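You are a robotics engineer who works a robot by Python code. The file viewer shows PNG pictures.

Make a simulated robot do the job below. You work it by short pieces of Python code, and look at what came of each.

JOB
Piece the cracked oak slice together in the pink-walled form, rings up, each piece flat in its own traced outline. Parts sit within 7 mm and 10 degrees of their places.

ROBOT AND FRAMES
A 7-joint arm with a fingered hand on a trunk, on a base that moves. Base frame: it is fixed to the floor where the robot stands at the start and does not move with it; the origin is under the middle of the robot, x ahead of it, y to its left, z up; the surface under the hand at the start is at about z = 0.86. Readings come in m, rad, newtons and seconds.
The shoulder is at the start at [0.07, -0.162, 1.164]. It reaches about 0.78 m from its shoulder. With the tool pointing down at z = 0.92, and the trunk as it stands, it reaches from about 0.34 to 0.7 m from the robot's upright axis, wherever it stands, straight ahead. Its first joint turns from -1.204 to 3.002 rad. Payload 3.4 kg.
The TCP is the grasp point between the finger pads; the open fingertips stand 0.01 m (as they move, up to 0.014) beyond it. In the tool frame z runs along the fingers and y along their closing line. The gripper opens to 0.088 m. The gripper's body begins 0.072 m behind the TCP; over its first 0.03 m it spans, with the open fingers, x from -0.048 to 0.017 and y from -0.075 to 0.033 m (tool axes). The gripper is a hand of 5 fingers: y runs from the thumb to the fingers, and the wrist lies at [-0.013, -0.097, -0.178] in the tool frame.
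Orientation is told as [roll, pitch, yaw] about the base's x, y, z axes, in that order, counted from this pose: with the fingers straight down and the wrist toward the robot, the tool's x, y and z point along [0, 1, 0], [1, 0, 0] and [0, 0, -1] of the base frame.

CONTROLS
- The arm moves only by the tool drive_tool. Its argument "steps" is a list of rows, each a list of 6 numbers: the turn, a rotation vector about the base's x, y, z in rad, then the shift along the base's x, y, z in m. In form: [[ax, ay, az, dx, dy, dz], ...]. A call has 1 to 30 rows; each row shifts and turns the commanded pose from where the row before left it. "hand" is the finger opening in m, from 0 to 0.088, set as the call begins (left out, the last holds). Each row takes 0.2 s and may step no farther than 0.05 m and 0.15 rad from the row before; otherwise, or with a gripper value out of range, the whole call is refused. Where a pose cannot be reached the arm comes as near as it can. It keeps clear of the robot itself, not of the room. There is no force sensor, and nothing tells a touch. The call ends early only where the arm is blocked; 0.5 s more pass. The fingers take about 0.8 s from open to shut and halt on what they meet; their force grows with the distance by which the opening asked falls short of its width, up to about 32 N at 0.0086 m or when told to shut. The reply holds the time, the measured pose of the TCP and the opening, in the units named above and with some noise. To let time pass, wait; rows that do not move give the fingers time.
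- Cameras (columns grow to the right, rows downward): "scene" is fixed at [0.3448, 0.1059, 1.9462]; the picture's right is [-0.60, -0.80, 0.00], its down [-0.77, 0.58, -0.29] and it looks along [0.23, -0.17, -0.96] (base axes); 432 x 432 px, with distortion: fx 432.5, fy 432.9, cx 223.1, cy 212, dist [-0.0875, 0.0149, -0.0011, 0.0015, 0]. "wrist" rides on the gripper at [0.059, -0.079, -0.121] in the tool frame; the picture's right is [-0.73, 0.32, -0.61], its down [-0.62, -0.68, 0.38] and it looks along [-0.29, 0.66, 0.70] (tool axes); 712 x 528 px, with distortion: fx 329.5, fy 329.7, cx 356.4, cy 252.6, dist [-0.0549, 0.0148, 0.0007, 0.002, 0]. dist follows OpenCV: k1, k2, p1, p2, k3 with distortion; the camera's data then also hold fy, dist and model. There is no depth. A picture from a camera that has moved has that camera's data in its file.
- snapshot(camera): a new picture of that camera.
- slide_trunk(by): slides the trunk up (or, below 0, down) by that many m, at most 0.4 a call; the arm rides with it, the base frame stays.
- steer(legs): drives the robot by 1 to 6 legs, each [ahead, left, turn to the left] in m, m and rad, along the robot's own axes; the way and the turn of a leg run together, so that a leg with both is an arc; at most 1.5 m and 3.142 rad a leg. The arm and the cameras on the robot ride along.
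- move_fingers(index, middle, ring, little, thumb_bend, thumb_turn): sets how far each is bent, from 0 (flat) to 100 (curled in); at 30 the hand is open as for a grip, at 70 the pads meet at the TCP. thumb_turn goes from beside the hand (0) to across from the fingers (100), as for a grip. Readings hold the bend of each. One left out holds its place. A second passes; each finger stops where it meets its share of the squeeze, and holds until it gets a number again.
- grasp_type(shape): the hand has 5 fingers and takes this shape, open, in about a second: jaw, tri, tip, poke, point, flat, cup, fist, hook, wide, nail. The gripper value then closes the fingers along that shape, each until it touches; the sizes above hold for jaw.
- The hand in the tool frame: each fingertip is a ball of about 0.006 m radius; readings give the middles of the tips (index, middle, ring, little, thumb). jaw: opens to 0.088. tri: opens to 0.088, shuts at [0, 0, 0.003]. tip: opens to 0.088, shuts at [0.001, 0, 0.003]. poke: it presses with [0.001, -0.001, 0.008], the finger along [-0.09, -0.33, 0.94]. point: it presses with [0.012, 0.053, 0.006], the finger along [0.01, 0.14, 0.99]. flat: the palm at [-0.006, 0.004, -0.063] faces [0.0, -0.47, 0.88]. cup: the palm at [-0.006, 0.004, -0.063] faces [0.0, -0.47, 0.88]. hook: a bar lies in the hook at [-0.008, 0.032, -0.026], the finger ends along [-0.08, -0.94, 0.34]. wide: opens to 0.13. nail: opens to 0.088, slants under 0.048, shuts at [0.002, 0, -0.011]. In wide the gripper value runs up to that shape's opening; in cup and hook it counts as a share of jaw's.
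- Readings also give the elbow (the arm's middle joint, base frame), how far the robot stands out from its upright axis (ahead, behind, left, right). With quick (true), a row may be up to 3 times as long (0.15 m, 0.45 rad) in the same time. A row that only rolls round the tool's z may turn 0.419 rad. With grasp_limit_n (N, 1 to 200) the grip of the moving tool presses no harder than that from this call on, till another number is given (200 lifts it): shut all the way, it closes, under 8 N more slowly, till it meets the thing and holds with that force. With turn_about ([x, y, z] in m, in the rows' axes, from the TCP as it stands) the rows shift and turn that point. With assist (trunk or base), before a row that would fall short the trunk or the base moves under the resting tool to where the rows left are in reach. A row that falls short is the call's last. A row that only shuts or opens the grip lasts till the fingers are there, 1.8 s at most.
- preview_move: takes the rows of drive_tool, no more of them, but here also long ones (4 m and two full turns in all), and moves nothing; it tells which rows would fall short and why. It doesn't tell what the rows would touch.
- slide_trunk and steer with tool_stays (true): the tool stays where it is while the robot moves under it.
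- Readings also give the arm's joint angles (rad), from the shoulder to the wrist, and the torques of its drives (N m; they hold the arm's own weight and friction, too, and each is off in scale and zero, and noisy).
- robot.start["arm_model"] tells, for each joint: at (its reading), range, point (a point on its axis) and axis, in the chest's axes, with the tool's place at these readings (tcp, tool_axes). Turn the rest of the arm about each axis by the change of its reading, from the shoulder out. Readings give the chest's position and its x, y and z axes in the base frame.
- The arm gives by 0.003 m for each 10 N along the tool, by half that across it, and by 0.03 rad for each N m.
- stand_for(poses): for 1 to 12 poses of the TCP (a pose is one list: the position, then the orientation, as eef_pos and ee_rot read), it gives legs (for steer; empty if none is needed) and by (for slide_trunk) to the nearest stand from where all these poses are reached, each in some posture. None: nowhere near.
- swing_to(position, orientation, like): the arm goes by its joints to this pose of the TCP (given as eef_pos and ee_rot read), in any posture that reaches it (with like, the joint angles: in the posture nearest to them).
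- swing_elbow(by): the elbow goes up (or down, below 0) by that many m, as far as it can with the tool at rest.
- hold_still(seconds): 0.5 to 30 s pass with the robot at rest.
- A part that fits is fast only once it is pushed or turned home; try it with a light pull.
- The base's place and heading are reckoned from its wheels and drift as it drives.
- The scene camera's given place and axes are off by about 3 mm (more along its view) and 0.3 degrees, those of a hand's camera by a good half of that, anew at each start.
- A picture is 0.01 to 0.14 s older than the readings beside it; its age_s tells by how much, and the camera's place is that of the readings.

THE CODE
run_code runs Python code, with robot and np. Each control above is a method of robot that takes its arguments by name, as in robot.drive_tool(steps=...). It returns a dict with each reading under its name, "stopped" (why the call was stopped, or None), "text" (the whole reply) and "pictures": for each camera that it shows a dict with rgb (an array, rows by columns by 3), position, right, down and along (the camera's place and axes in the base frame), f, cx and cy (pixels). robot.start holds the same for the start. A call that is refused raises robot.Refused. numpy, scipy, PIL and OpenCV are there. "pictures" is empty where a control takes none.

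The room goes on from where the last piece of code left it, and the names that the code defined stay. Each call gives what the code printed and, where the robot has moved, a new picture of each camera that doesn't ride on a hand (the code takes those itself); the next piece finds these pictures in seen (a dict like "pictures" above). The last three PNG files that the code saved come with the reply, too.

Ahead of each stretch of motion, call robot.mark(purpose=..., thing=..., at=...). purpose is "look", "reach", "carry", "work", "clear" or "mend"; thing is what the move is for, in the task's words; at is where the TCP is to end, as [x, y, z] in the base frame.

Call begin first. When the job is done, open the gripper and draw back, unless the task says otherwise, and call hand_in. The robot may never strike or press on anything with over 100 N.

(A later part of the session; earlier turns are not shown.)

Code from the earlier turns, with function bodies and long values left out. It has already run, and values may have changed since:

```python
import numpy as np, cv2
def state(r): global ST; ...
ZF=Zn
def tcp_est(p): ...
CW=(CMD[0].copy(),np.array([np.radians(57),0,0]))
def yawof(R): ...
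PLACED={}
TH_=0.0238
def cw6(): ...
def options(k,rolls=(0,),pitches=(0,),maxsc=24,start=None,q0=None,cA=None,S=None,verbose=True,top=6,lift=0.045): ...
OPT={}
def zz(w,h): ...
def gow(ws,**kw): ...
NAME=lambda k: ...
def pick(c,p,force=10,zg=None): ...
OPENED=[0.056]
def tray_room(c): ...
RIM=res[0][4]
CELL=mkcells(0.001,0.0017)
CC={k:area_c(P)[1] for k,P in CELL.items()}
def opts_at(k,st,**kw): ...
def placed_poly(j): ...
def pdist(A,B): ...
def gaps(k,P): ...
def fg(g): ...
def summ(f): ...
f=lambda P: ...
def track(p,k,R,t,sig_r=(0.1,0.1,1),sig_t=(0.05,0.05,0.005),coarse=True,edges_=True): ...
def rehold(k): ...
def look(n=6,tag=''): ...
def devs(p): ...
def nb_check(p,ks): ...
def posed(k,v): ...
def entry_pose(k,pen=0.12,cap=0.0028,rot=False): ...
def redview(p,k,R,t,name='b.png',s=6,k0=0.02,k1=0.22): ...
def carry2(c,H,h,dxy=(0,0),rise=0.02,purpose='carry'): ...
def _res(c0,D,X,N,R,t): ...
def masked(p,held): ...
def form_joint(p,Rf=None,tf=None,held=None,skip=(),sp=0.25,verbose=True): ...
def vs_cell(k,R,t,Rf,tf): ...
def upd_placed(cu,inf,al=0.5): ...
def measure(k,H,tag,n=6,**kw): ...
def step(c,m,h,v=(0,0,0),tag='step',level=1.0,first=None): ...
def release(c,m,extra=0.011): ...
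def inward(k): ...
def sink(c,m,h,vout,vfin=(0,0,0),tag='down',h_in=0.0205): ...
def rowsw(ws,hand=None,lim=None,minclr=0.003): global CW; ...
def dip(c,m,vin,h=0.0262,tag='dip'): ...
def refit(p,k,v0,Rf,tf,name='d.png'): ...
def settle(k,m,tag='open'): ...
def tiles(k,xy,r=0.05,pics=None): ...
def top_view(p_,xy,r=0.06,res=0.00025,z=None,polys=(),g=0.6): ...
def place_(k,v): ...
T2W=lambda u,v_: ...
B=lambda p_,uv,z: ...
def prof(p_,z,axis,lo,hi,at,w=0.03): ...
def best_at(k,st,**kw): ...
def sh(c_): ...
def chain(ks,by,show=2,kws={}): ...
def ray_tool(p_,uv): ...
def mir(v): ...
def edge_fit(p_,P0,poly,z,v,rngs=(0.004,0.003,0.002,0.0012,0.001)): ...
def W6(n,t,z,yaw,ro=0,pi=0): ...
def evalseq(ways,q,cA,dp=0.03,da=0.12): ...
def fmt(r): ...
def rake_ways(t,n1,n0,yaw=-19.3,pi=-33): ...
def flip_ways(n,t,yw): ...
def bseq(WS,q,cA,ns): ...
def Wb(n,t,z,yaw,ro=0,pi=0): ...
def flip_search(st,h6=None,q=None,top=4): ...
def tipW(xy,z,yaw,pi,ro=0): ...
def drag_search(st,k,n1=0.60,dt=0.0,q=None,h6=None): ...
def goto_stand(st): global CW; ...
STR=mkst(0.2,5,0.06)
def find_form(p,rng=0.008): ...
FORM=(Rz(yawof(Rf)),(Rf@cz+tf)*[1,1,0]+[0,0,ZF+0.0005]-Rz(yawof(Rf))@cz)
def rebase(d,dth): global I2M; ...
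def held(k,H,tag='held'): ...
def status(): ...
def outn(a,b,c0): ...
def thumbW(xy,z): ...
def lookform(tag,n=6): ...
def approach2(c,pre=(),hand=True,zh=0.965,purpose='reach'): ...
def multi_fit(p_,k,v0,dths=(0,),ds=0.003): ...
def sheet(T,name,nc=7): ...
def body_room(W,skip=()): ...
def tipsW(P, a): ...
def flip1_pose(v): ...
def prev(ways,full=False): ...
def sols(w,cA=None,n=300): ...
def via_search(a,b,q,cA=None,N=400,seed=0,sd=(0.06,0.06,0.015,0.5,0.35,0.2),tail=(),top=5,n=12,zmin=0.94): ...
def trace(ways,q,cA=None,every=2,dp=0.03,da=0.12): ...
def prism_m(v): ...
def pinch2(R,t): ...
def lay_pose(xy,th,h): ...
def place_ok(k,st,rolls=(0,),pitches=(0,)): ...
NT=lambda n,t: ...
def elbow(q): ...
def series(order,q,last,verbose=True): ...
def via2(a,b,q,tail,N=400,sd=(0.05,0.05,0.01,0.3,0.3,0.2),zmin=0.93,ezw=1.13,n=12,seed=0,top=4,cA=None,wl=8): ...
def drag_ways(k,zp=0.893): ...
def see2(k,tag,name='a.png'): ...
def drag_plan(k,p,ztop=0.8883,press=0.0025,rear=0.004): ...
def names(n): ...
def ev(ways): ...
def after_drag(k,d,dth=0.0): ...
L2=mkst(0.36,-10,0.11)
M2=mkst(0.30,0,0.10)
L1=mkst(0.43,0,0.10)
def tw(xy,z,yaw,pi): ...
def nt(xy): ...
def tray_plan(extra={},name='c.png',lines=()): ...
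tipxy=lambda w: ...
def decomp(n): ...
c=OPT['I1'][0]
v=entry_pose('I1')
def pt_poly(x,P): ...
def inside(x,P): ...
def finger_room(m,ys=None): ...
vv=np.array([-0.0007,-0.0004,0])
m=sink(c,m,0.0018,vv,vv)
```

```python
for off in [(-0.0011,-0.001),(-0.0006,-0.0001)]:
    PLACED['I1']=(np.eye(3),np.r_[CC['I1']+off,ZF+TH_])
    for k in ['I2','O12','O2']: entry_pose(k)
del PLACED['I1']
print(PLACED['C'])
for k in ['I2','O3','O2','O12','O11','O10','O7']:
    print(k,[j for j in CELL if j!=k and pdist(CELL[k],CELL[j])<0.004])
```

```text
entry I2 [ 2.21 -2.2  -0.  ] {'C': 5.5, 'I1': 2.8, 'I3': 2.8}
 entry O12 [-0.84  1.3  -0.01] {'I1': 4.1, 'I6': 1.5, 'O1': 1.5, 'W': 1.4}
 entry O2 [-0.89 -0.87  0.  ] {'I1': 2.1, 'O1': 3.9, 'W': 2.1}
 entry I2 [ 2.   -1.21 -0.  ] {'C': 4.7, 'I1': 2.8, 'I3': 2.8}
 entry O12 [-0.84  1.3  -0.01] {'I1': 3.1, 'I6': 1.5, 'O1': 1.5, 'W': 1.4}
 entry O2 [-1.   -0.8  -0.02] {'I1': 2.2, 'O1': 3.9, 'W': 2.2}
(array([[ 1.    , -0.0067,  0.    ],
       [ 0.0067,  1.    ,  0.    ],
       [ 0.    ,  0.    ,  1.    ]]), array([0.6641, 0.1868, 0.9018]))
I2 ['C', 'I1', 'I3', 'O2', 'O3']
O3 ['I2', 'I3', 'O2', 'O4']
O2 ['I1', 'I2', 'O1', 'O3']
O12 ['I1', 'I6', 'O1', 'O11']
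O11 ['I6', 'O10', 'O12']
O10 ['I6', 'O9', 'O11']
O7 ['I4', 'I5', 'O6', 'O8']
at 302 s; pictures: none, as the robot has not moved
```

```python
m=step(c,m,0.0006,np.array([-0.0005,0.0,0]),level=0.0)
p=release(c,m,extra=0.019)
```

```text
move mm [ 0.6  1.  -0.5] deg [0.1 0.  0. ]
rows 1 stopped None t 302.6 pos [0.7132 0.1996 0.8976] dev mm [ 0.1 -1.6  1.4] rot dev [ 0.003  0.004 -0.004] gap 0.0463 q [ 1.22  0.17 -1.2   0.48  1.78 -1.14 -1.02]
 joint nl 31 nr 121 med e 0.10 shift [1.13 1.94 0.48] rot [0.04 0.22 0.14] vs lines [ 0.12  0.06 -0.15]
   {'I5': ((0.0, 0.0, 0.0), (0.99, 285)), 'C': ((0.0, 0.0, 0.0), (0.99, 208)), 'I4': ((0.0, 0.0, -0.0), (0.99, 203)), 'I6': ((0.1, 0.0, -0.0), (0.99, 305)), 'I3': ((0.0, 0.0, -0.0), (0.99, 236)), 'O9': ((0.0, 0.0, -0.0), (0.99, 345)), 'O8': ((0.0, 0.1, -0.0), (0.99, 225))} unused {'O5': (0.92, 9), 'O1': (0.57, 8)}
 piece {'ncc': 0.98, 'nt': 271, 'ne': 56, 'et': 0.027, 'ee': 0.219} slip [ 0.01 -0.    0.01] [ 0.06 -0.16  0.37]
 piece vs cell mm [-0.31  0.88  1.09] deg [-0.31 -0.2  -0.38]
 gaps now {'C': 2.4, 'I6': 0.9, 'O1': 1.0}
 dev [-0.4 -1.1  1.6] depth [9.2 7.4]
grip t 303.9 None gap 0.0686 index [-0.0001  0.0405  0.003 ] thumb [ 0.0002 -0.0414  0.0021] bend [38.0, 93.0, 95.0, 99.0, 39.0, 100.0] pos [0.7132, 0.1992, 0.8978]
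 joint nl 27 nr 133 med e 0.10 shift [1.1  1.96 0.42] rot [0.04 0.19 0.14] vs lines [ 0.06  0.06 -0.1 ]
   {'I5': ((0.0, 0.0, 0.0), (0.99, 285)), 'C': ((0.0, -0.0, -0.1), (0.99, 248)), 'I4': ((0.0, 0.0, -0.0), (0.99, 204)), 'I6': ((0.0, 0.0, -0.0), (0.99, 305)), 'I3': ((0.0, 0.0, -0.0), (0.99, 236)), 'O9': ((0.0, 0.0, -0.0), (0.99, 345)), 'O8': ((0.0, 0.1, -0.0), (0.99, 225))} unused {'O5': (0.9, 9), 'O1': (0.61, 9)}
 flat fit {'ncc': 0.98, 'nt': 273, 'ne': 65, 'et': 0.048, 'ee': 0.131}
 piece vs cell mm [-0.23  0.83  0.06] deg [ 0.01 -0.04  0.02]
 free fit {'ncc': 0.98, 'nt': 273, 'ne': 63, 'et': 0.03, 'ee': 0.123}
 piece vs cell mm [-0.23  0.9  -0.01] deg [-0.06 -0.66 -0.17]
 lies at [-0.23  0.83] deg 0.02 {'C': 2.5, 'I6': 0.9, 'O1': 1.1}
at 304 s; pictures: scene, c.png, d.png
```

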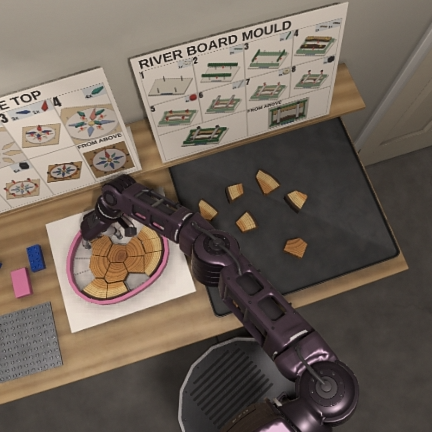

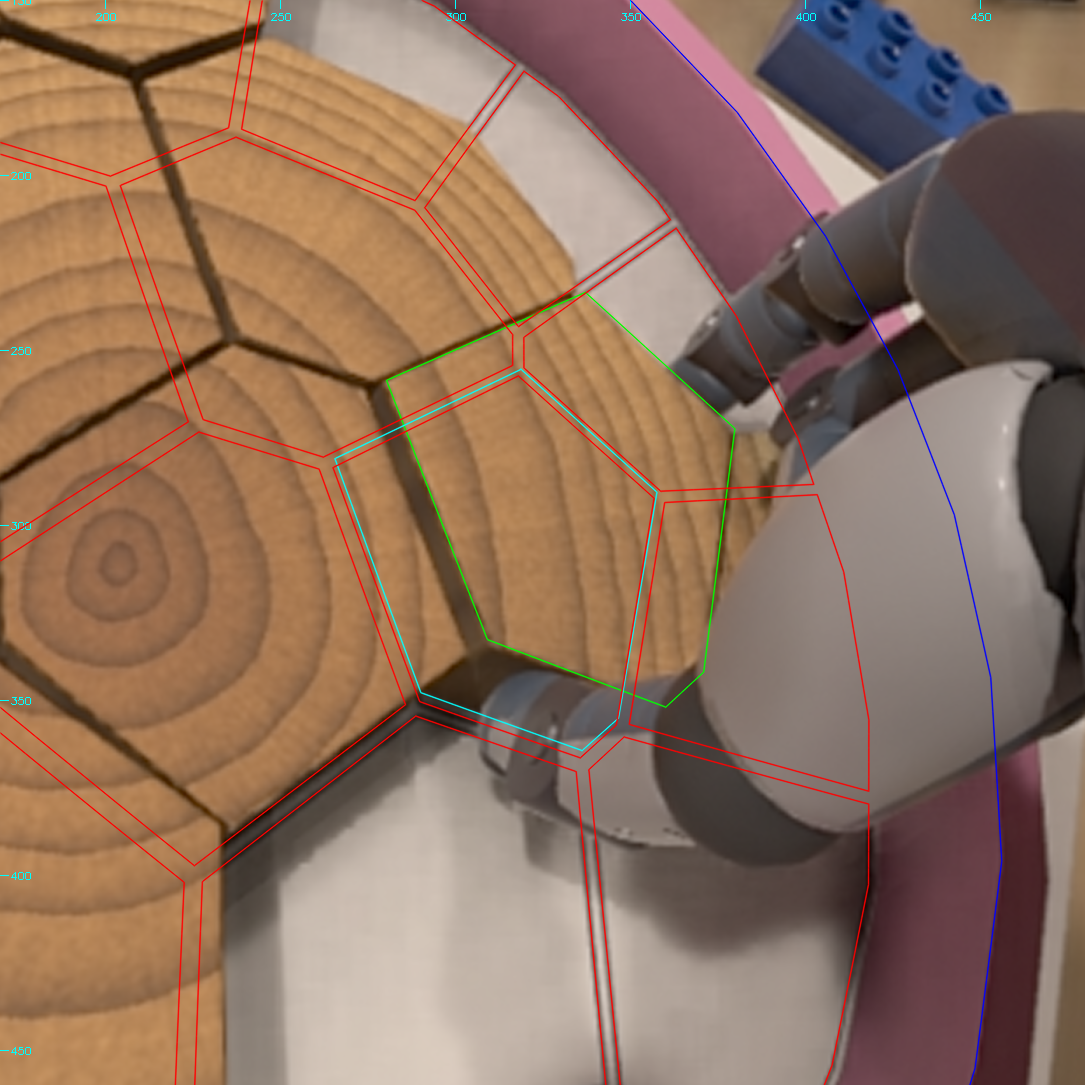

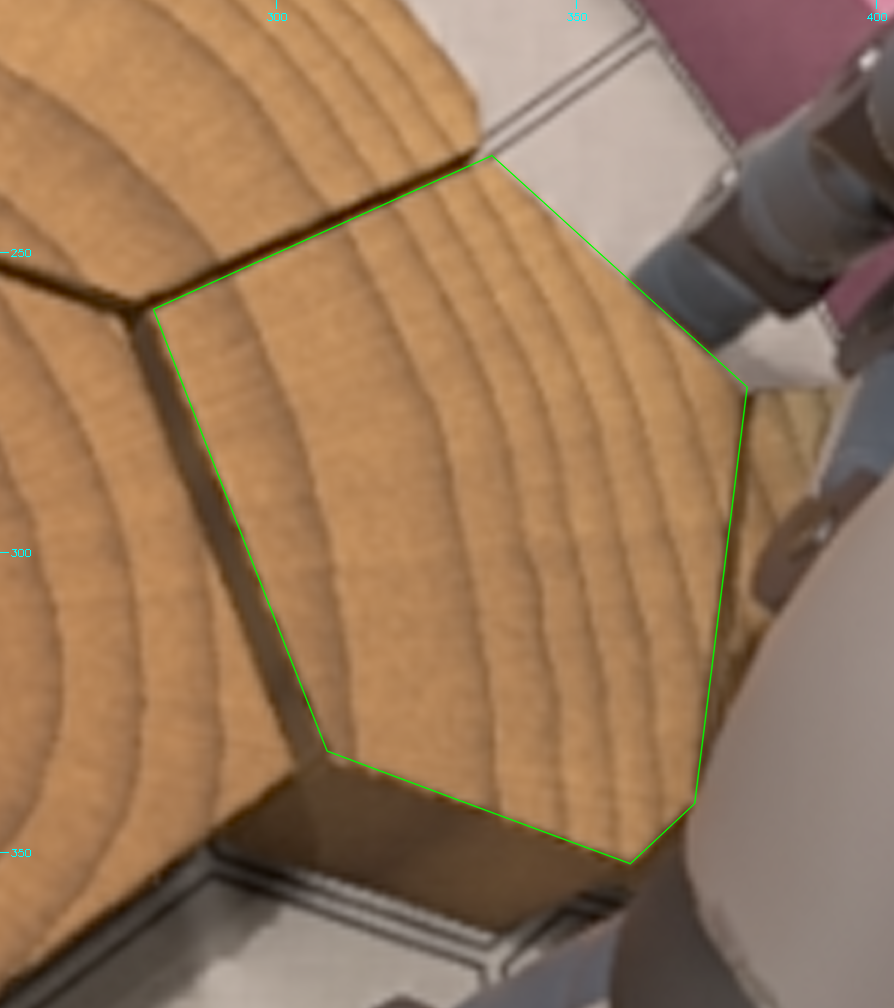

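```python
REM=['O3','O7','I2','O2','O12','O11','O10']
def tab(k,st,n=3,**kw):
    o=opts_at(k,st,**kw); out=[];seen_=[]
    for c_ in o:
        if not c_['ok']: break
        if any(abs(c_['wb'][3]-s)<0.3 for s in seen_): continue
        seen_.append(c_['wb'][3]); out.append(sh(c_)+' w%d '%(c_['w']*1e3)+','.join(sorted(c_['bl'])))
        if len(out)>=n: break
    return out
for k in REM:
    for nm,st in [('R',STR),('M2',M2),('L2',L2),('L1',L1)]:
        print(k,nm,' | '.join(tab(k,st)))
```

```text
O3 R   10>  36 d15 s-0 d 22 w61 O2,O4 |  -89> -63 d16 s-0 W 30 w43 I2,W
O3 M2   10>  36 d15 s-0 d 24 w61 O2,O4 |  -89> -63 d16 s-0 W 30 w43 I2,W
O3 L2   10>  36 d15 s-0 d 24 w61 O2,O4 |  -89> -63 d16 s-0 W 30 w43 I2,W
O3 L1  -89> -63 d16 s-0 W 30 w43 I2,W
O7 R   16> -90 d 8 s 7 W 28 w53 O6,O8,W |   85> -21 d18 s-0 W 35 w36 I4,W
O7 M2   85> -21 d18 s-0 W 36 w36 I4,W
O7 L2   22> -84 d11 s 7 W 39 w53 I4,O6,O8,W
O7 L1 
I2 R 
I2 M2  -76>  87 d14 s-2 d 30 w44 I1,O3
I2 L2  -76>  87 d14 s-2 d 27 w44 I1,O3
I2 L1  -76>  87 d14 s-2 d 25 w44 I1,O3
O2 R 
O2 M2 
O2 L2   11>   6 d 9 s 8 W 29 w45 I2,W
O2 L1   11>   6 d 9 s 8 W 28 w45 I2,W
O12 R 
O12 M2    4> -54 d17 s-0 d 34 w44 O1,O11
O12 L2    4> -54 d17 s-0 d 34 w44 O1,O11
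O12 L1 
O11 R   69>  51 d 4 s-0 W 15 w44 I6,W |   -9> -27 d10 s-0 F 17 w33 O10,O12
O11 M2   -9> -27 d10 s-0 F 17 w33 O10,O12 |   69>  51 d 4 s-0 W 21 w44 I6,W
O11 L2   -9> -27 d10 s-0 F 17 w33 O10,O12
O11 L1   -9> -27 d10 s-0 F 19 w33 O10,O12
O10 R 
O10 M2  -75> 105 d17 s 2 W 36 w48 I6,W |  105> -75 d17 s 2 W 39 w48 I6,W
O10 L2  -81>  99 d11 s-0 W 28 w47 I6,W
O10 L1  -90>  90 d 2 s-0 W 19 w47 I6,W |  -72> 108 d20 s 3 W 34 w49 I6,W
at 304 s; pictures: none, as the robot has not moved
```

```python
OPT['O3']=options('O3')
c=OPT['O3'][0]
p,u,fr=approach2(c)
print(tray_room(c),devs(p))
```

```text
O3  ok  pick   10 place   36 ro   0 pi   0 bu 0 dev 15 sc 15 s  0 w 61 drop 1 clr  12 mar 0.23 trav  4.3 err   0   0 cost 23.0 ['O2', 'O4']
O3  ok  pick  -86 place  -60 ro   0 pi   0 bu 0 dev 18 sc 18 s  0 w 43 drop 2 clr  12 mar 0.05 trav  7.3 err   0   0 cost 35.5 ['I2', 'W']
rows 15 stopped None t 307.5 pos [ 0.5932 -0.2295  0.9667] dev mm [-2.5 -1.   1.7] rot dev [ 0.002 -0.003 -0.007] gap 0.0686 q [ 1.    1.53 -1.25  1.63  1.51 -0.67  0.04]
 prism [ 0.15 -0.54] deg -0.60 grow -0.03 fit 0.62 0.21
seen O3 [ 0.5941 -0.2308 -0.4353] moved mm [ 0.3 -0.5] deg 0.7 fit 0.88 0.18 free z 0.8875 bark 0.4
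(np.float64(0.005699913604319439), 'O12') [-2.7 -2.8  2.2]
at 308 s; pictures: scene, a.png
```

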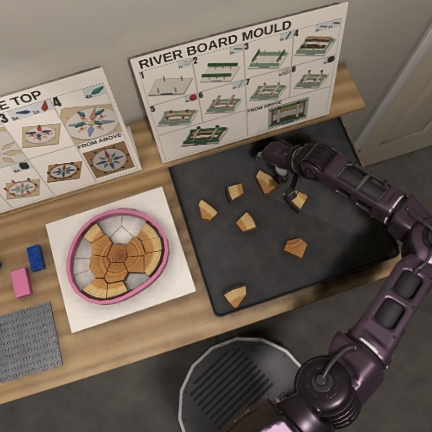

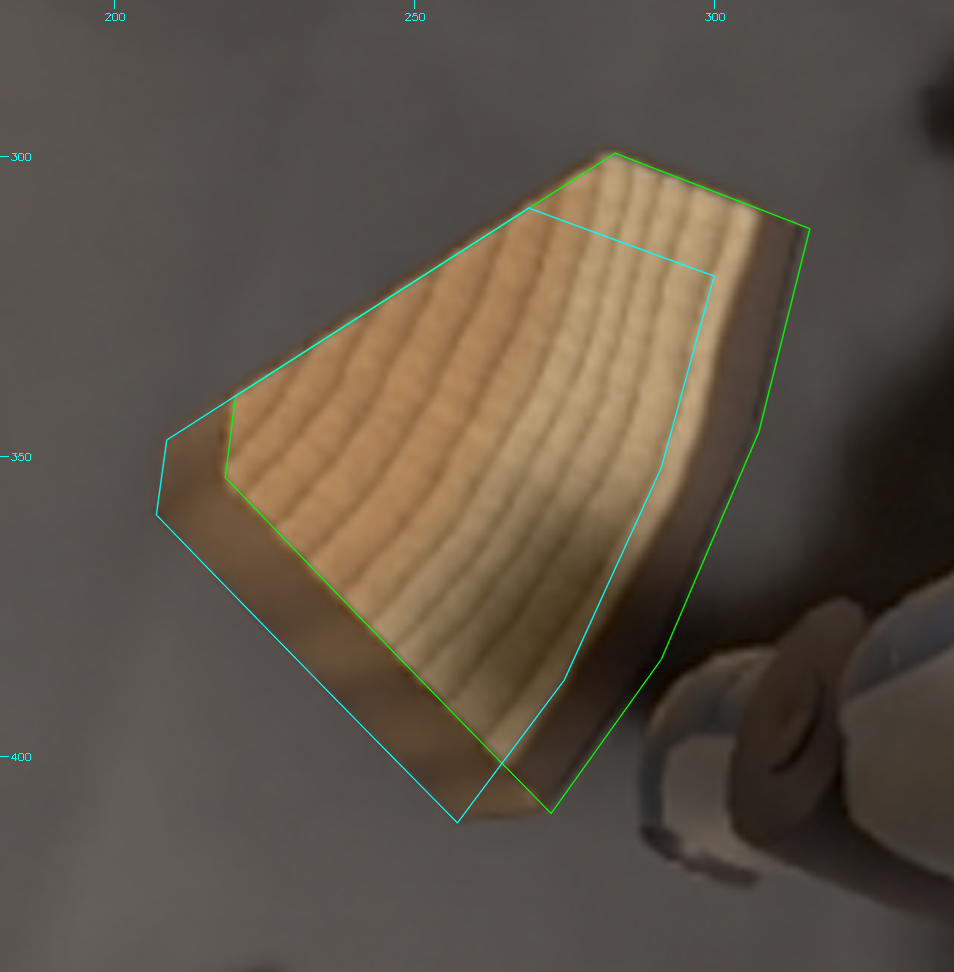

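```python
decomp('tray_room')
H=pick(c,p,force=4,d=0.0085)
print(c['w'])
```

```text
## tray_room ('c',) None
k=c['k']; v=POSE[k]; d=np.array([np.cos((c['wb'][3]+v[2])),np.sin((c['wb'][3]+v[2]))]); m=(((c['mid']-CC[k])@R2(v[2]).T)+v[:2]); MAKE_FUNCTION; SET_FUNCTION_ATTRIBUTE; return <lam>(POSE())
rows 5 stopped None t 309.0 pos [ 0.5987 -0.2312  0.8844] dev mm [ 0.  -3.7  2.3] rot dev [ 0.004 -0.004 -0.01 ] gap 0.0773 q [ 0.86  1.41 -1.32  1.48  1.52 -0.46 -0.03]
grip t 310.5 None gap 0.0574 index [0.0001 0.0343 0.0027] thumb [ 0.0001 -0.0366  0.0016] bend [44.0, 97.0, 98.0, 99.0, 43.0, 100.0] pos [0.5985, -0.2311, 0.8843]
 held {'ncc': 0.98, 'nt': 272, 'ne': 43, 'et': 0.027, 'ee': 0.106, 'sd': array([6.97, 4.33, 2.05, 0.29, 0.12, 0.36])} moved mm [ 0.4  0.1 -0.2] deg 0.1 tilt [ 0.3  -0.21] depth mm [8.4 7.8]
0.06131976899167152
at 311 s; pictures: scene, b.png
```

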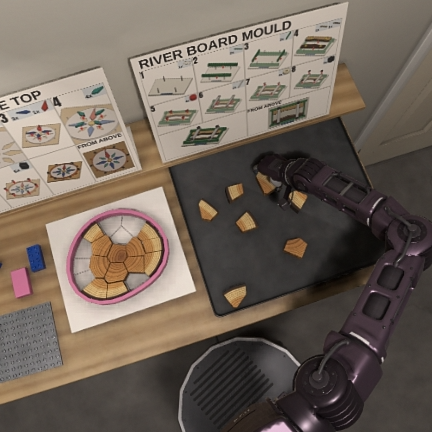

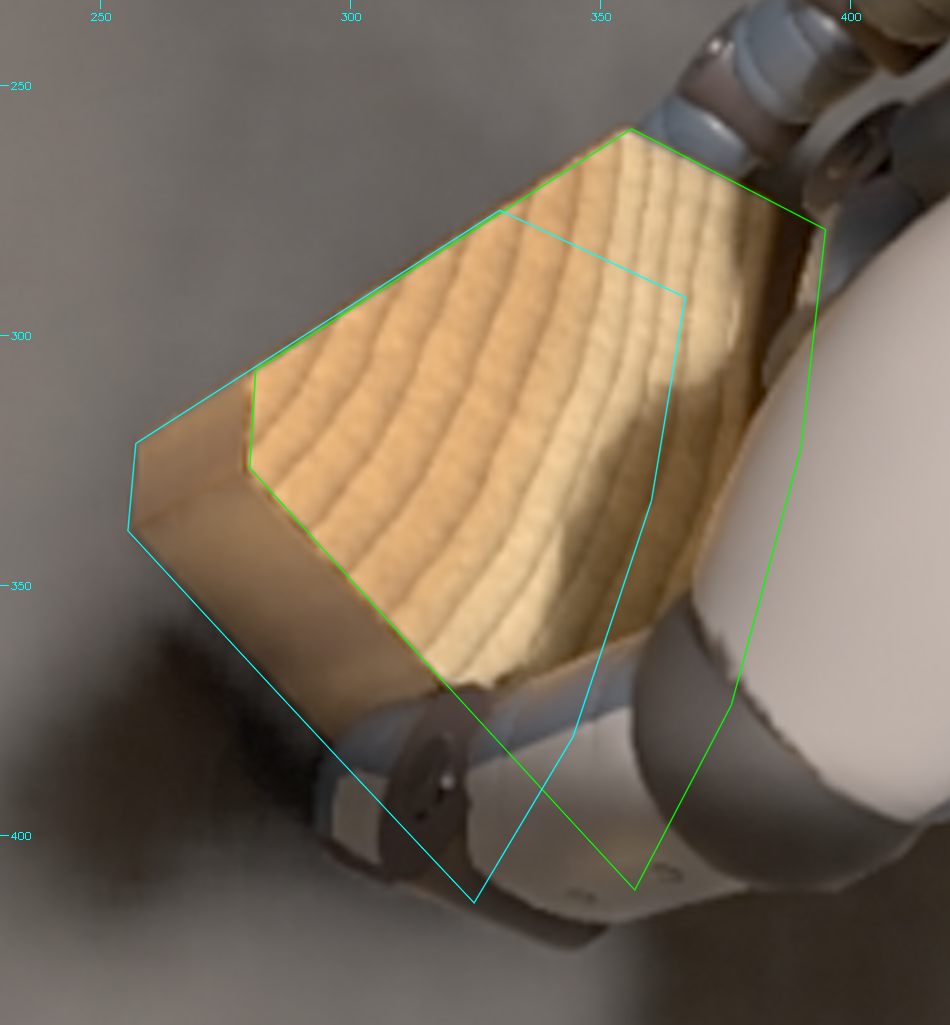

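```python
v=entry_pose('O3')
m=carry2(c,H,0.033,v[:2]+inward('O3')[:2]*0.0009)
```

```text
entry O3 [ 0.43  1.44 -0.01] {'I3': 2.3, 'O4': 2.4, 'W': 2.2}
rows 14 stopped None t 313.8 pos [0.7133 0.1185 0.93  ] dev mm [ 1.4 -1.4  2.4] rot dev [ 0.004 -0.    -0.004] gap 0.0562 q [ 1.18  0.65 -1.35  1.39  1.12 -0.86  0.26]
 joint nl 26 nr 135 med e 0.12 shift [2.2  2.71 0.73] rot [0.03 0.06 0.21] vs lines [ 0.08  0.05 -0.01]
   {'I5': ((0.0, 0.0, 0.0), (0.99, 266)), 'C': ((0.0, -0.0, -0.0), (0.99, 248)), 'I4': ((-0.0, 0.0, -0.1), (0.99, 202)), 'I6': ((0.0, 0.0, -0.0), (0.99, 305)), 'I3': ((0.1, -0.0, 0.1), (0.99, 236)), 'O9': ((0.0, 0.0, 0.0), (0.99, 186)), 'O5': ((0.2, -0.0, 0.0), (0.99, 208)), 'O6': ((0.1, 0.1, -0.2), (0.98, 128)), 'O4': ((-0.1, 0.0, -0.0), (0.99, 230)), 'O1': ((0.0, 0.1, -0.0), (0.99, 237)), 'I1': ((0.0, 0.0, 0.0), (0.98, 272))} unused {}
 piece {'ncc': 0.97, 'nt': 281, 'ne': 43, 'et': 0.024, 'ee': 0.149} slip [ 0.08  0.09 -0.02] [0.23 0.09 0.76]
 piece vs cell mm [ 1.3   0.17 33.92] deg [ 0.25  0.27 -1.06]
 gap 0.0562 depth [8.2 8.1] dev [ 1.5 -1.3  2.8]
 gaps now {'I3': 3.3, 'O4': 2.2, 'W': 0.4}
at 314 s; pictures: scene, c.png
```

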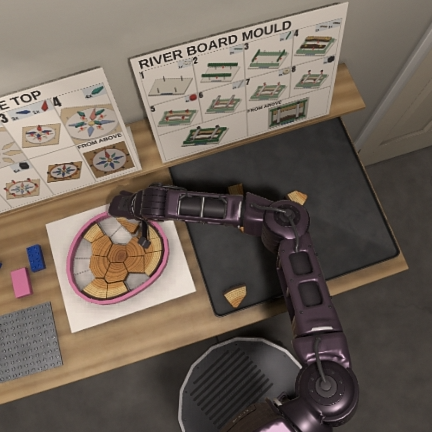

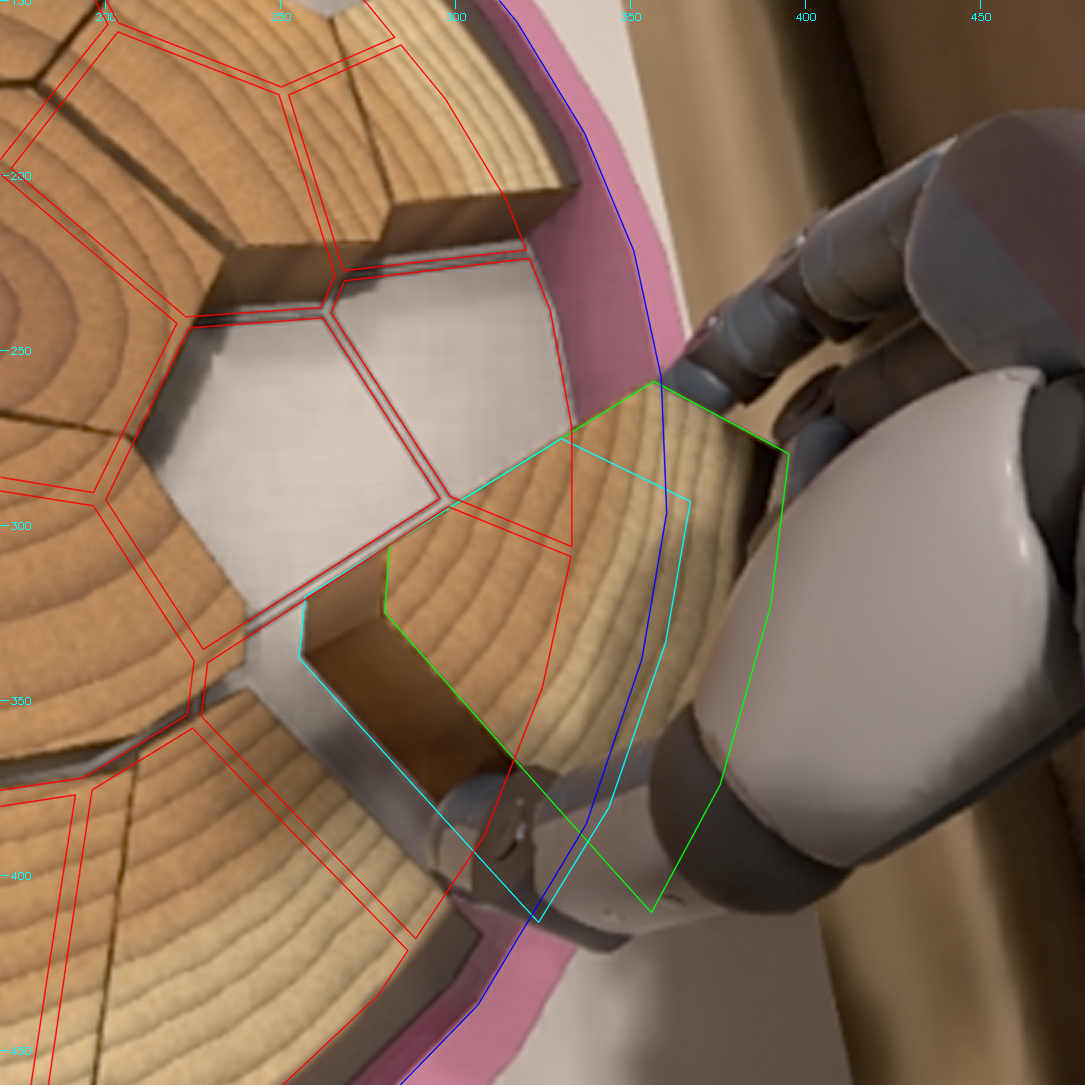

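```python
v=entry_pose('O3'); print(inward('O3'))
for vv in [(0,0,0),(0.0002,0.0005,0),(0.0003,0.0003,0)]: print(vv,fg(gaps('O3',posed('O3',np.array(vv)))))
m=dip(c,m,v+inward('O3')*0.0006,h=0.0262)
```

```text
entry O3 [ 0.41  1.39 -0.  ] {'I3': 2.2, 'O4': 2.4, 'W': 2.2}
[-0.5864  0.81  ]
(0, 0, 0) {'I3': 2.5, 'O4': 1.5, 'W': 1.7}
(0.0002, 0.0005, 0) {'I3': 2.5, 'O4': 1.9, 'W': 1.9}
(0.0003, 0.0003, 0) {'I3': 2.6, 'O4': 1.9, 'W': 1.7}
Traceback (most recent call last):
  File "code232", line 3, in <module>
    m=dip(c,m,v+inward('O3')*0.0006,h=0.0262)
              ~^~~~~~~~~~~~~~~~~~~~
ValueError: operands could not be broadcast together with shapes (3,) (2,)
at 314 s; pictures: none, as the robot has not moved
```

```python
m=dip(c,m,v[:2]+inward('O3')*0.0004,h=0.0258)
finger_room(m,[0.036])
```

```text
move mm [-1.1  1.6 -8.1] deg [ 1.1 -0.4 -0.1]
rows 3 stopped None t 314.8 pos [0.7108 0.1181 0.9221] dev mm [ 0.  -3.4  2.7] gap 0.0562 q [ 1.17  0.65 -1.35  1.38  1.12 -0.85  0.24]
 joint nl 22 nr 124 med e 0.14 shift [0.64 1.74 1.  ] rot [0.05 0.1  0.23] vs lines [0.02 0.14 0.12]
   {'I5': ((0.0, 0.0, -0.0), (0.99, 274)), 'C': ((0.0, -0.0, -0.0), (0.99, 248)), 'I4': ((0.0, -0.0, -0.1), (0.99, 207)), 'I6': ((0.0, 0.0, -0.0), (0.99, 305)), 'I3': ((0.0, -0.0, 0.0), (0.99, 236)), 'O9': ((0.0, 0.0, 0.0), (0.99, 178)), 'O5': ((0.1, -0.0, 0.0), (0.99, 210)), 'O6': ((0.1, 0.1, -0.2), (0.98, 134)), 'O4': ((0.1, 0.0, 0.0), (0.99, 227)), 'O1': ((0.0, 0.1, -0.0), (0.99, 237)), 'I1': ((0.0, 0.0, -0.0), (0.98, 272))} unused {}
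 piece {'ncc': 0.96, 'nt': 278, 'ne': 36, 'et': 0.025, 'ee': 0.175} slip [ 0.01 -0.02 -0.02] [ 0.01  0.15 -0.02]
 piece vs cell mm [-0.24  1.   25.53] deg [-0.24  0.28 -0.02]
 gaps now {'I3': 1.8, 'O4': 1.4, 'W': 2.6}
 dev [-0.4 -3.   2.8] depth [8.3 8.1] [44.0, 98.0, 100.0, 100.0, 43.0, 100.0]
index 0 [737.3 136.6 918.8] I1 42.4 wall 10.5 | index 0.02 [742.  140.1 938.8] O1 37.1 wall 4.5 | 
thumb 0 [680.4  96.  919.4] O4 -8.5 wall 14.1 | thumb 0.02 [675.4  92.5 939.3] O4 -18.1 wall 8.8 | 
index36 0 [738.7 137.5 918. ] I1 42.2 wall 9.7 | index36 0.02 [743.4 141.1 938.1] O1 36.1 wall 3.7 | 
thumb36 0 [680.5  95.2 918.1] O4 -8.7 wall 13.3 | thumb36 0.02 [675.5  91.7 938. ] O4 -18.3 wall 8.0 |
at 315 s; pictures: scene, c.png
```

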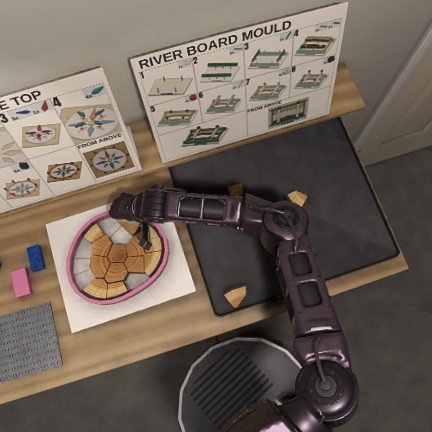

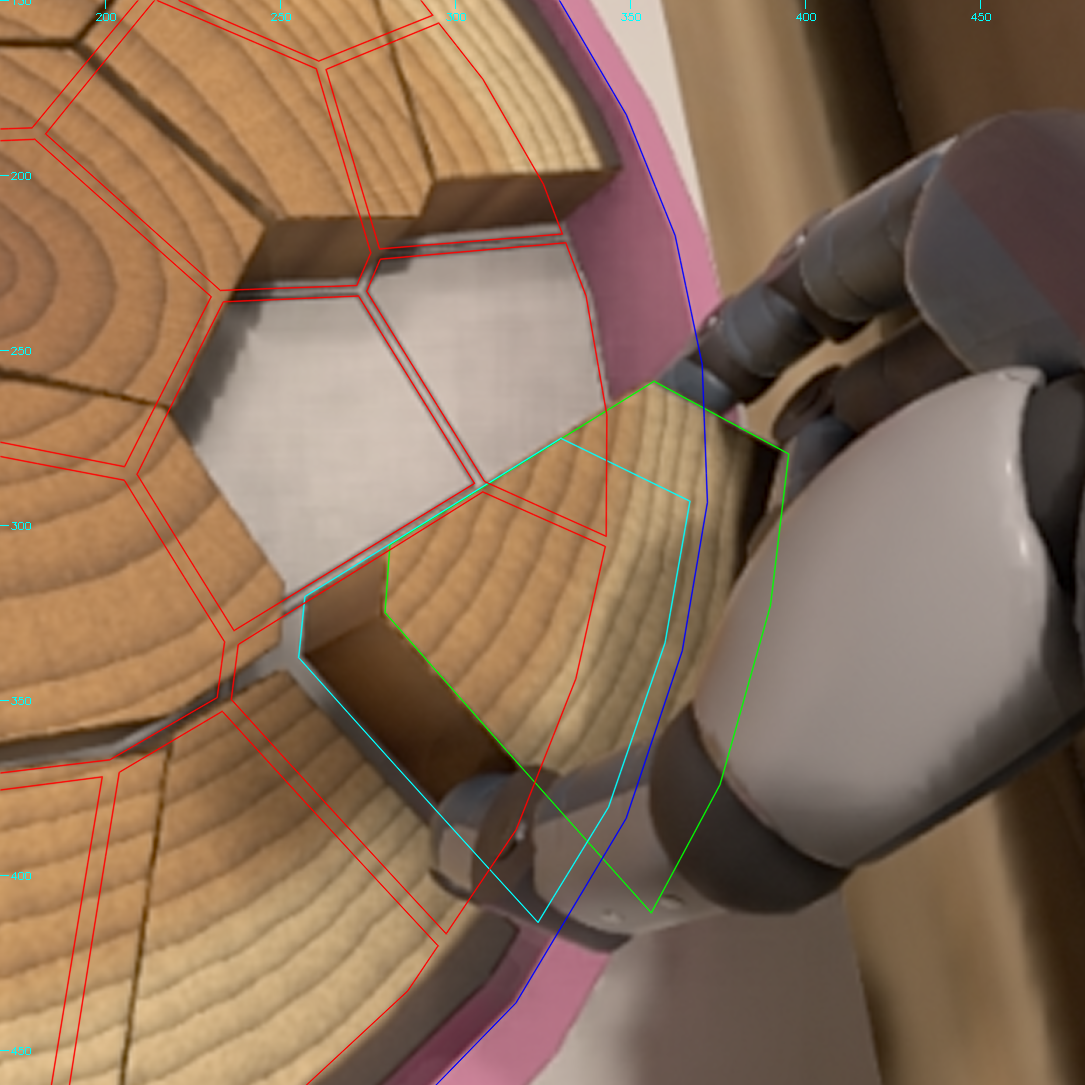

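```python
m=sink(c,m,0.0166,np.array([0.0003,0.0005,0]),np.array([0.0003,0.0,0]))
```

```text
move mm [ 0.6 -0.5  0. ] [ 0.6 -1.  -8.9] deg [ 0.   0.  -0.4]
rows 4 stopped None t 316.0 pos [0.7114 0.1173 0.9135] dev mm [ 0.  -3.2  3. ] gap 0.0562 q [ 1.15  0.65 -1.35  1.37  1.11 -0.82  0.23]
 joint nl 20 nr 119 med e 0.15 shift [0.63 1.51 0.75] rot [-0.01  0.03  0.22] vs lines [-0.08  0.16  0.19]
   {'I5': ((0.0, 0.0, 0.0), (0.99, 273)), 'C': ((0.0, 0.0, -0.0), (0.99, 248)), 'I4': ((0.0, 0.0, -0.0), (0.99, 205)), 'I6': ((0.0, 0.0, -0.0), (0.99, 305)), 'I3': ((0.0, -0.0, 0.0), (0.99, 235)), 'O9': ((-0.0, 0.0, 0.0), (0.99, 140)), 'O5': ((0.1, -0.0, 0.0), (0.99, 205)), 'O6': ((0.1, 0.0, -0.1), (0.98, 127)), 'O4': ((0.0, 0.0, 0.0), (0.98, 202)), 'O1': ((0.0, 0.1, -0.0), (0.99, 237)), 'I1': ((0.0, 0.0, 0.0), (0.98, 272))} unused {}
 piece {'ncc': 0.97, 'nt': 277, 'ne': 43, 'et': 0.025, 'ee': 0.188} slip [ 0.05 -0.06 -0.11] [0.03 0.09 0.  ]
 piece vs cell mm [-0.87  0.16 16.73] deg [ 0.26  0.14 -0.  ]
 gaps now {'I3': 1.5, 'O4': 0.6, 'W': 2.3}
 dev [-1.6 -3.1  2.7] depth [8.4 8.2] [44.0, 98.0, 100.0, 100.0, 43.0, 100.0]
at 316 s; pictures: scene, c.png
```

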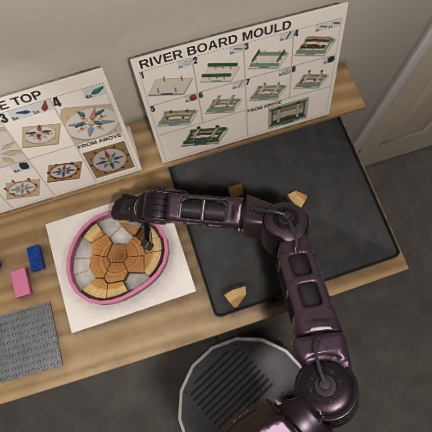

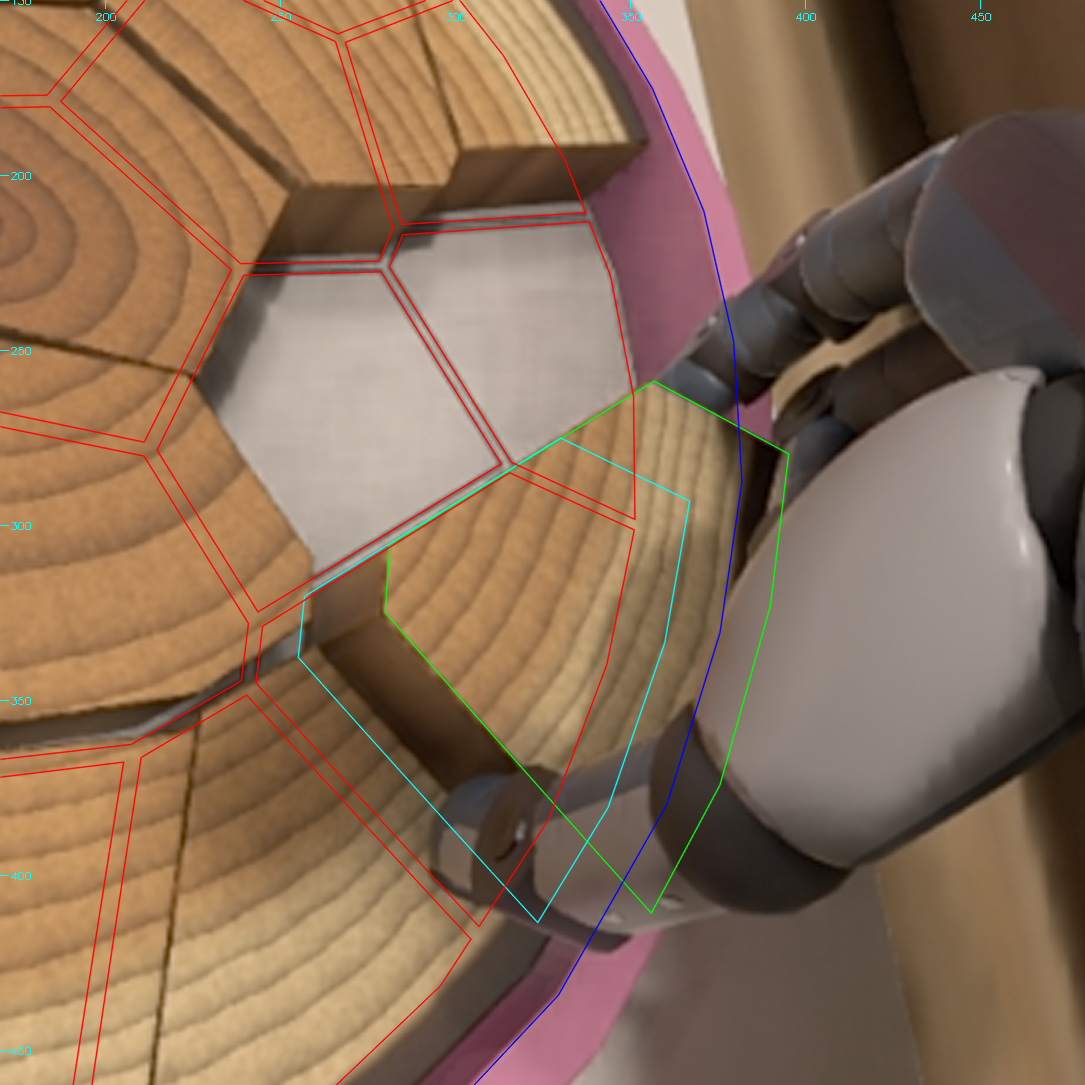

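```python
p=release(c,m)
```

```text
grip t 317.3 None gap 0.0697 index [0.0001 0.042  0.0035] thumb [-0.0005 -0.0429  0.0016] bend [37.0, 93.0, 97.0, 97.0, 38.0, 99.0] pos [0.7107, 0.1182, 0.914]
 joint nl 19 nr 120 med e 0.14 shift [1.12 1.81 1.97] rot [-0.06 -0.02  0.15] vs lines [-0.18  0.21  0.3 ]
   {'I5': ((0.1, -0.0, 0.0), (0.99, 269)), 'C': ((0.1, -0.0, -0.0), (0.99, 248)), 'I4': ((-0.1, 0.1, 0.3), (0.99, 198)), 'I6': ((0.0, 0.0, -0.0), (0.99, 305)), 'I3': ((-0.2, 0.2, -0.2), (0.99, 236)), 'O9': ((0.0, -0.0, 0.1), (0.99, 132)), 'O5': ((0.1, -0.1, 0.0), (0.99, 201)), 'O6': ((0.0, -0.0, -0.1), (0.98, 117)), 'O4': ((0.1, -0.0, 0.0), (0.98, 202)), 'O1': ((0.0, 0.0, -0.0), (0.99, 237)), 'I1': ((0.1, -0.0, 0.0), (0.98, 272))} unused {}
 flat fit {'ncc': 0.99, 'nt': 340, 'ne': 49, 'et': 0.022, 'ee': 0.179}
 piece vs cell mm [0.16 4.34 0.06] deg [-0.   -0.01 -0.73]
 free fit {'ncc': 0.99, 'nt': 340, 'ne': 49, 'et': 0.021, 'ee': 0.31}
 piece vs cell mm [-0.32  4.37  0.77] deg [ 0.47  0.37 -0.67]
 lies at [0.16 4.34] deg -0.73 {'I3': 0.8, 'O4': 2.8, 'W': 3.5}
at 317 s; pictures: scene, d.png
```

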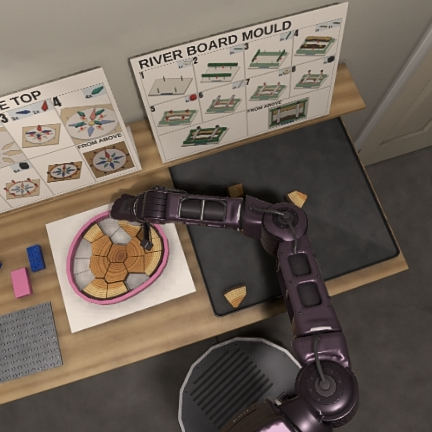

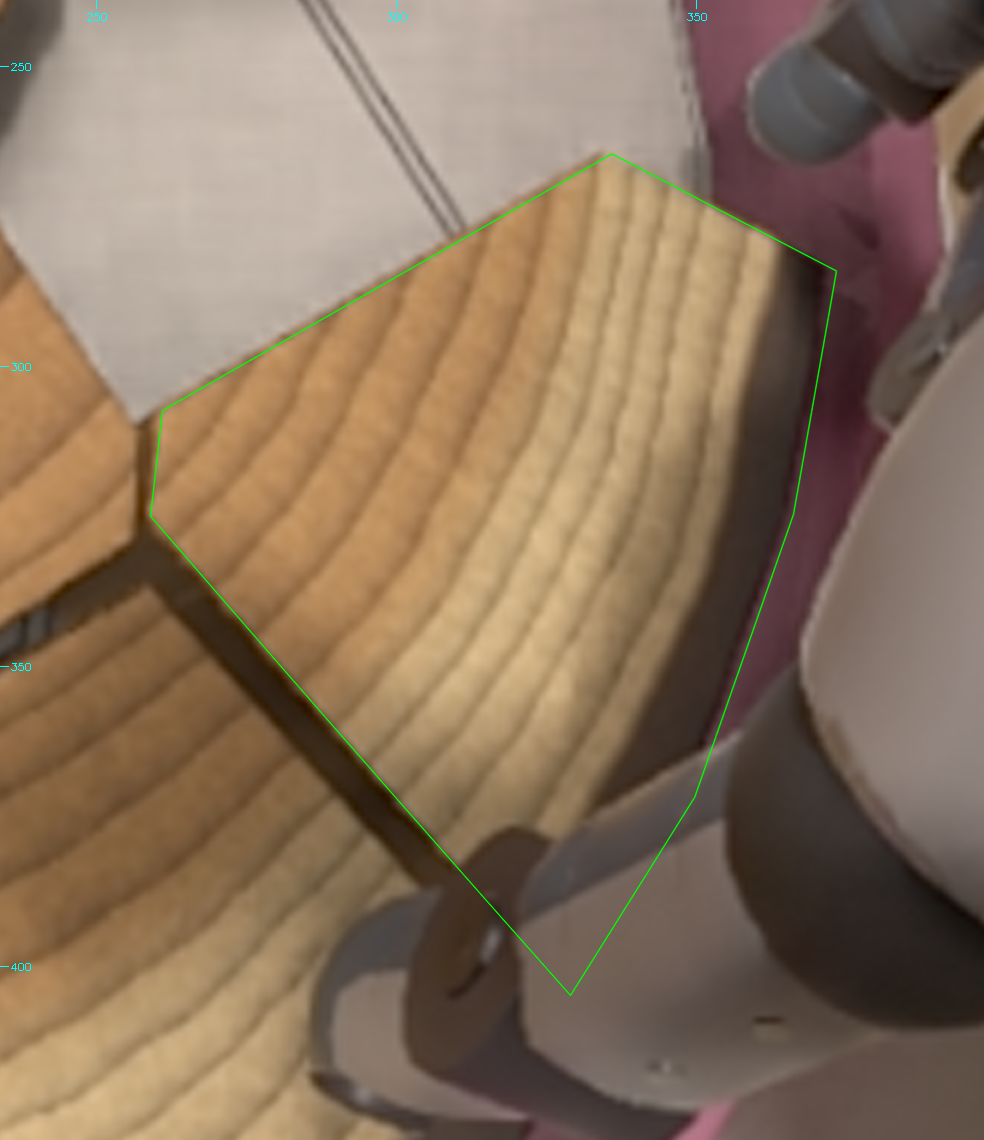

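```python
decomp('lookform'); decomp('thumbW'); decomp('outn')
def nudge_plan(k,i,goal,p_,back=0.005,depth=0.006,half=0.0135,yaw_near=None):
    P=placed_poly(k); a,b=P[i],P[(i+1)%len(P)]; cc=PLACED[k][1][:2]
    e=(b-a)/np.linalg.norm(b-a); n=np.array([e[1],-e[0]]); 
    if n@(a-cc)<0: n=-n
    dv=CC[k]+np.array(goal)-cc; d=dv/np.linalg.norm(dv)
    x=cc-d*((a-cc)@n)/(-d@n)
    yaw=np.arctan2(e[1],e[0]); y0=CW[1][0] if yaw_near is None else yaw_near
    yaw=y0+((yaw-y0+np.pi/2)%np.pi-np.pi/2)
    Rf,tf=p_['F']; off=tcp_est(p_)[0]-CW[0]
    zt=ZF+TH_
    def W(xy,z): return np.r_[Rf@np.r_[xy,z+0.0028]+tf-off,yaw+yawof(Rf),0,0]
    touch=x+n*0.0064
    print('edge s %.1f of %.1f'%((x-a)@e*1e3,np.linalg.norm(b-a)*1e3),'push',(dv*1e3).round(1),'yaw %.1f'%np.degrees(yaw),'off',(off*1e3).round(1))
    for sg in(1,-1):
        q=touch+n*back+sg*half*e
        dd={j:-inside(q,placed_poly(j))-0.0064 for j in PLACED if j!=k}; j=min(dd,key=dd.get); print(' room',j,round(dd[j]*1e3,1),'wall',round((inside(q,RIM)-0.0064)*1e3,1))
    return W(touch+n*back,zt+0.016),W(touch+n*back,zt-depth),W(touch,zt-depth),W(touch+dv,zt-depth),n
Wn=nudge_plan('O3',1,(0,-0.0001),p)
print(Wn,cw6())
```

```text
## lookform ('tag', 'n') (6,)
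p=look(n,tag); U=track_form(p); Rf=U0; tf=U1; fi=U2; U=form_joint(p,Rf,tf); Rf=U0; tf=U1; cu=U2; inf=U3; upd_placed(cu,inf); p['F']=(Rf,tf); p['placed']=list(PLACED); its=[]; L168:; for in PLACED; k=it; its=(its+=prism(k,(Rf@PLACED[k][0]),((Rf@PLACED[k][1])+tf))[:1]); goto L168 <PLACED>; L270:; PLACED; overlay(p,its,'c.png',box=(170, 180, 480, 490),s=3.5,g=0.6); return p
## thumbW ('xy', 'z') None
return np.r_[(((np.r_[(xy,z)]-(Rt@TB))-off),cw6()[3:])]
## outn ('a', 'b', 'c0') None
T=((b-a)/np.linalg.norm((b-a))); N=np.array([T[1],-T[0]]); return (N*np.sign((N@(a-c0))))
edge s 19.0 of 50.1 push [-0.2 -4.4] yaw 10.4 off [-0.4 -2.3  3.6]
 room I3 14.1 wall 52.7
 room I1 21.3 wall 34.6
(array([0.7076, 0.1555, 0.9191, 0.1843, 0.    , 0.    ]), array([0.7076, 0.1555, 0.8971, 0.1843, 0.    , 0.    ]), array([0.7085, 0.1506, 0.8971, 0.1843, 0.    , 0.    ]), array([0.7084, 0.1461, 0.8971, 0.1843, 0.    , 0.    ]), array([-0.1807,  0.9835])) [ 0.7114  0.1205  0.9105  0.6378 -0.0038 -0.0153]
at 317 s; pictures: none, as the robot has not moved
```

```python
robot.mark(purpose='mend',thing=NAME('O3'),at=[float(x) for x in Wn[3][:3]])
s0=cw6()
gow([zz(s0,s0[2]+0.007),Wn[0]],hand=0.015,v0=0.007,v_end=0.008,vmax=0.015)
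OPENED[0]=0.015
p=lookform('nudgeO3a')
print(ST['fingertips'][0],ST['fingertips'][4],ST['bend'])
Wn=nudge_plan('O3',1,(0,-0.0001),p); print(Wn[1]-cw6())
```

```text
rows 5 stopped None t 318.8 pos [0.7069 0.1534 0.9214] dev mm [-0.7 -2.1  2.3] rot dev [ 0.006  0.    -0.007] gap 0.0169 q [ 1.16  0.52 -1.36  1.47  0.71 -1.12  0.96]
 joint nl 20 nr 118 med e 0.12 shift [1.44 3.24 0.99] rot [ 0.1  -0.19  0.21] vs lines [-0.05 -0.09  0.05]
   {'I5': ((-0.0, -0.0, -0.0), (0.99, 243)), 'C': ((0.1, -0.0, -0.0), (0.99, 248)), 'I4': ((-0.1, 0.0, 0.2), (0.99, 166)), 'I6': ((0.0, -0.0, 0.0), (0.99, 304)), 'I3': ((-0.1, 0.1, -0.1), (0.99, 234)), 'O5': ((0.1, 0.0, -0.0), (0.99, 46)), 'O4': ((0.0, -0.1, 0.0), (0.98, 202)), 'O1': ((-0.0, 0.0, 0.0), (0.99, 237)), 'I1': ((0.1, -0.1, -0.0), (0.98, 272)), 'O3': ((0.2, 0.1, 0.2), (0.89, 175))} unused {}
[0.001, 0.0097, 0.0033] [-0.0004, -0.0128, 0.0023] [67.0, 94.0, 96.0, 97.0, 61.0, 100.0]
edge s 18.5 of 50.1 push [-0.2 -4.5] yaw 10.5 off [-0.6 -1.3  2.8]
 room I3 14.6 wall 52.4
 room I1 21.1 wall 34.3
[ 0.0009  0.0006 -0.0221  0.0028  0.      0.    ]
at 319 s; pictures: scene, c.png
```

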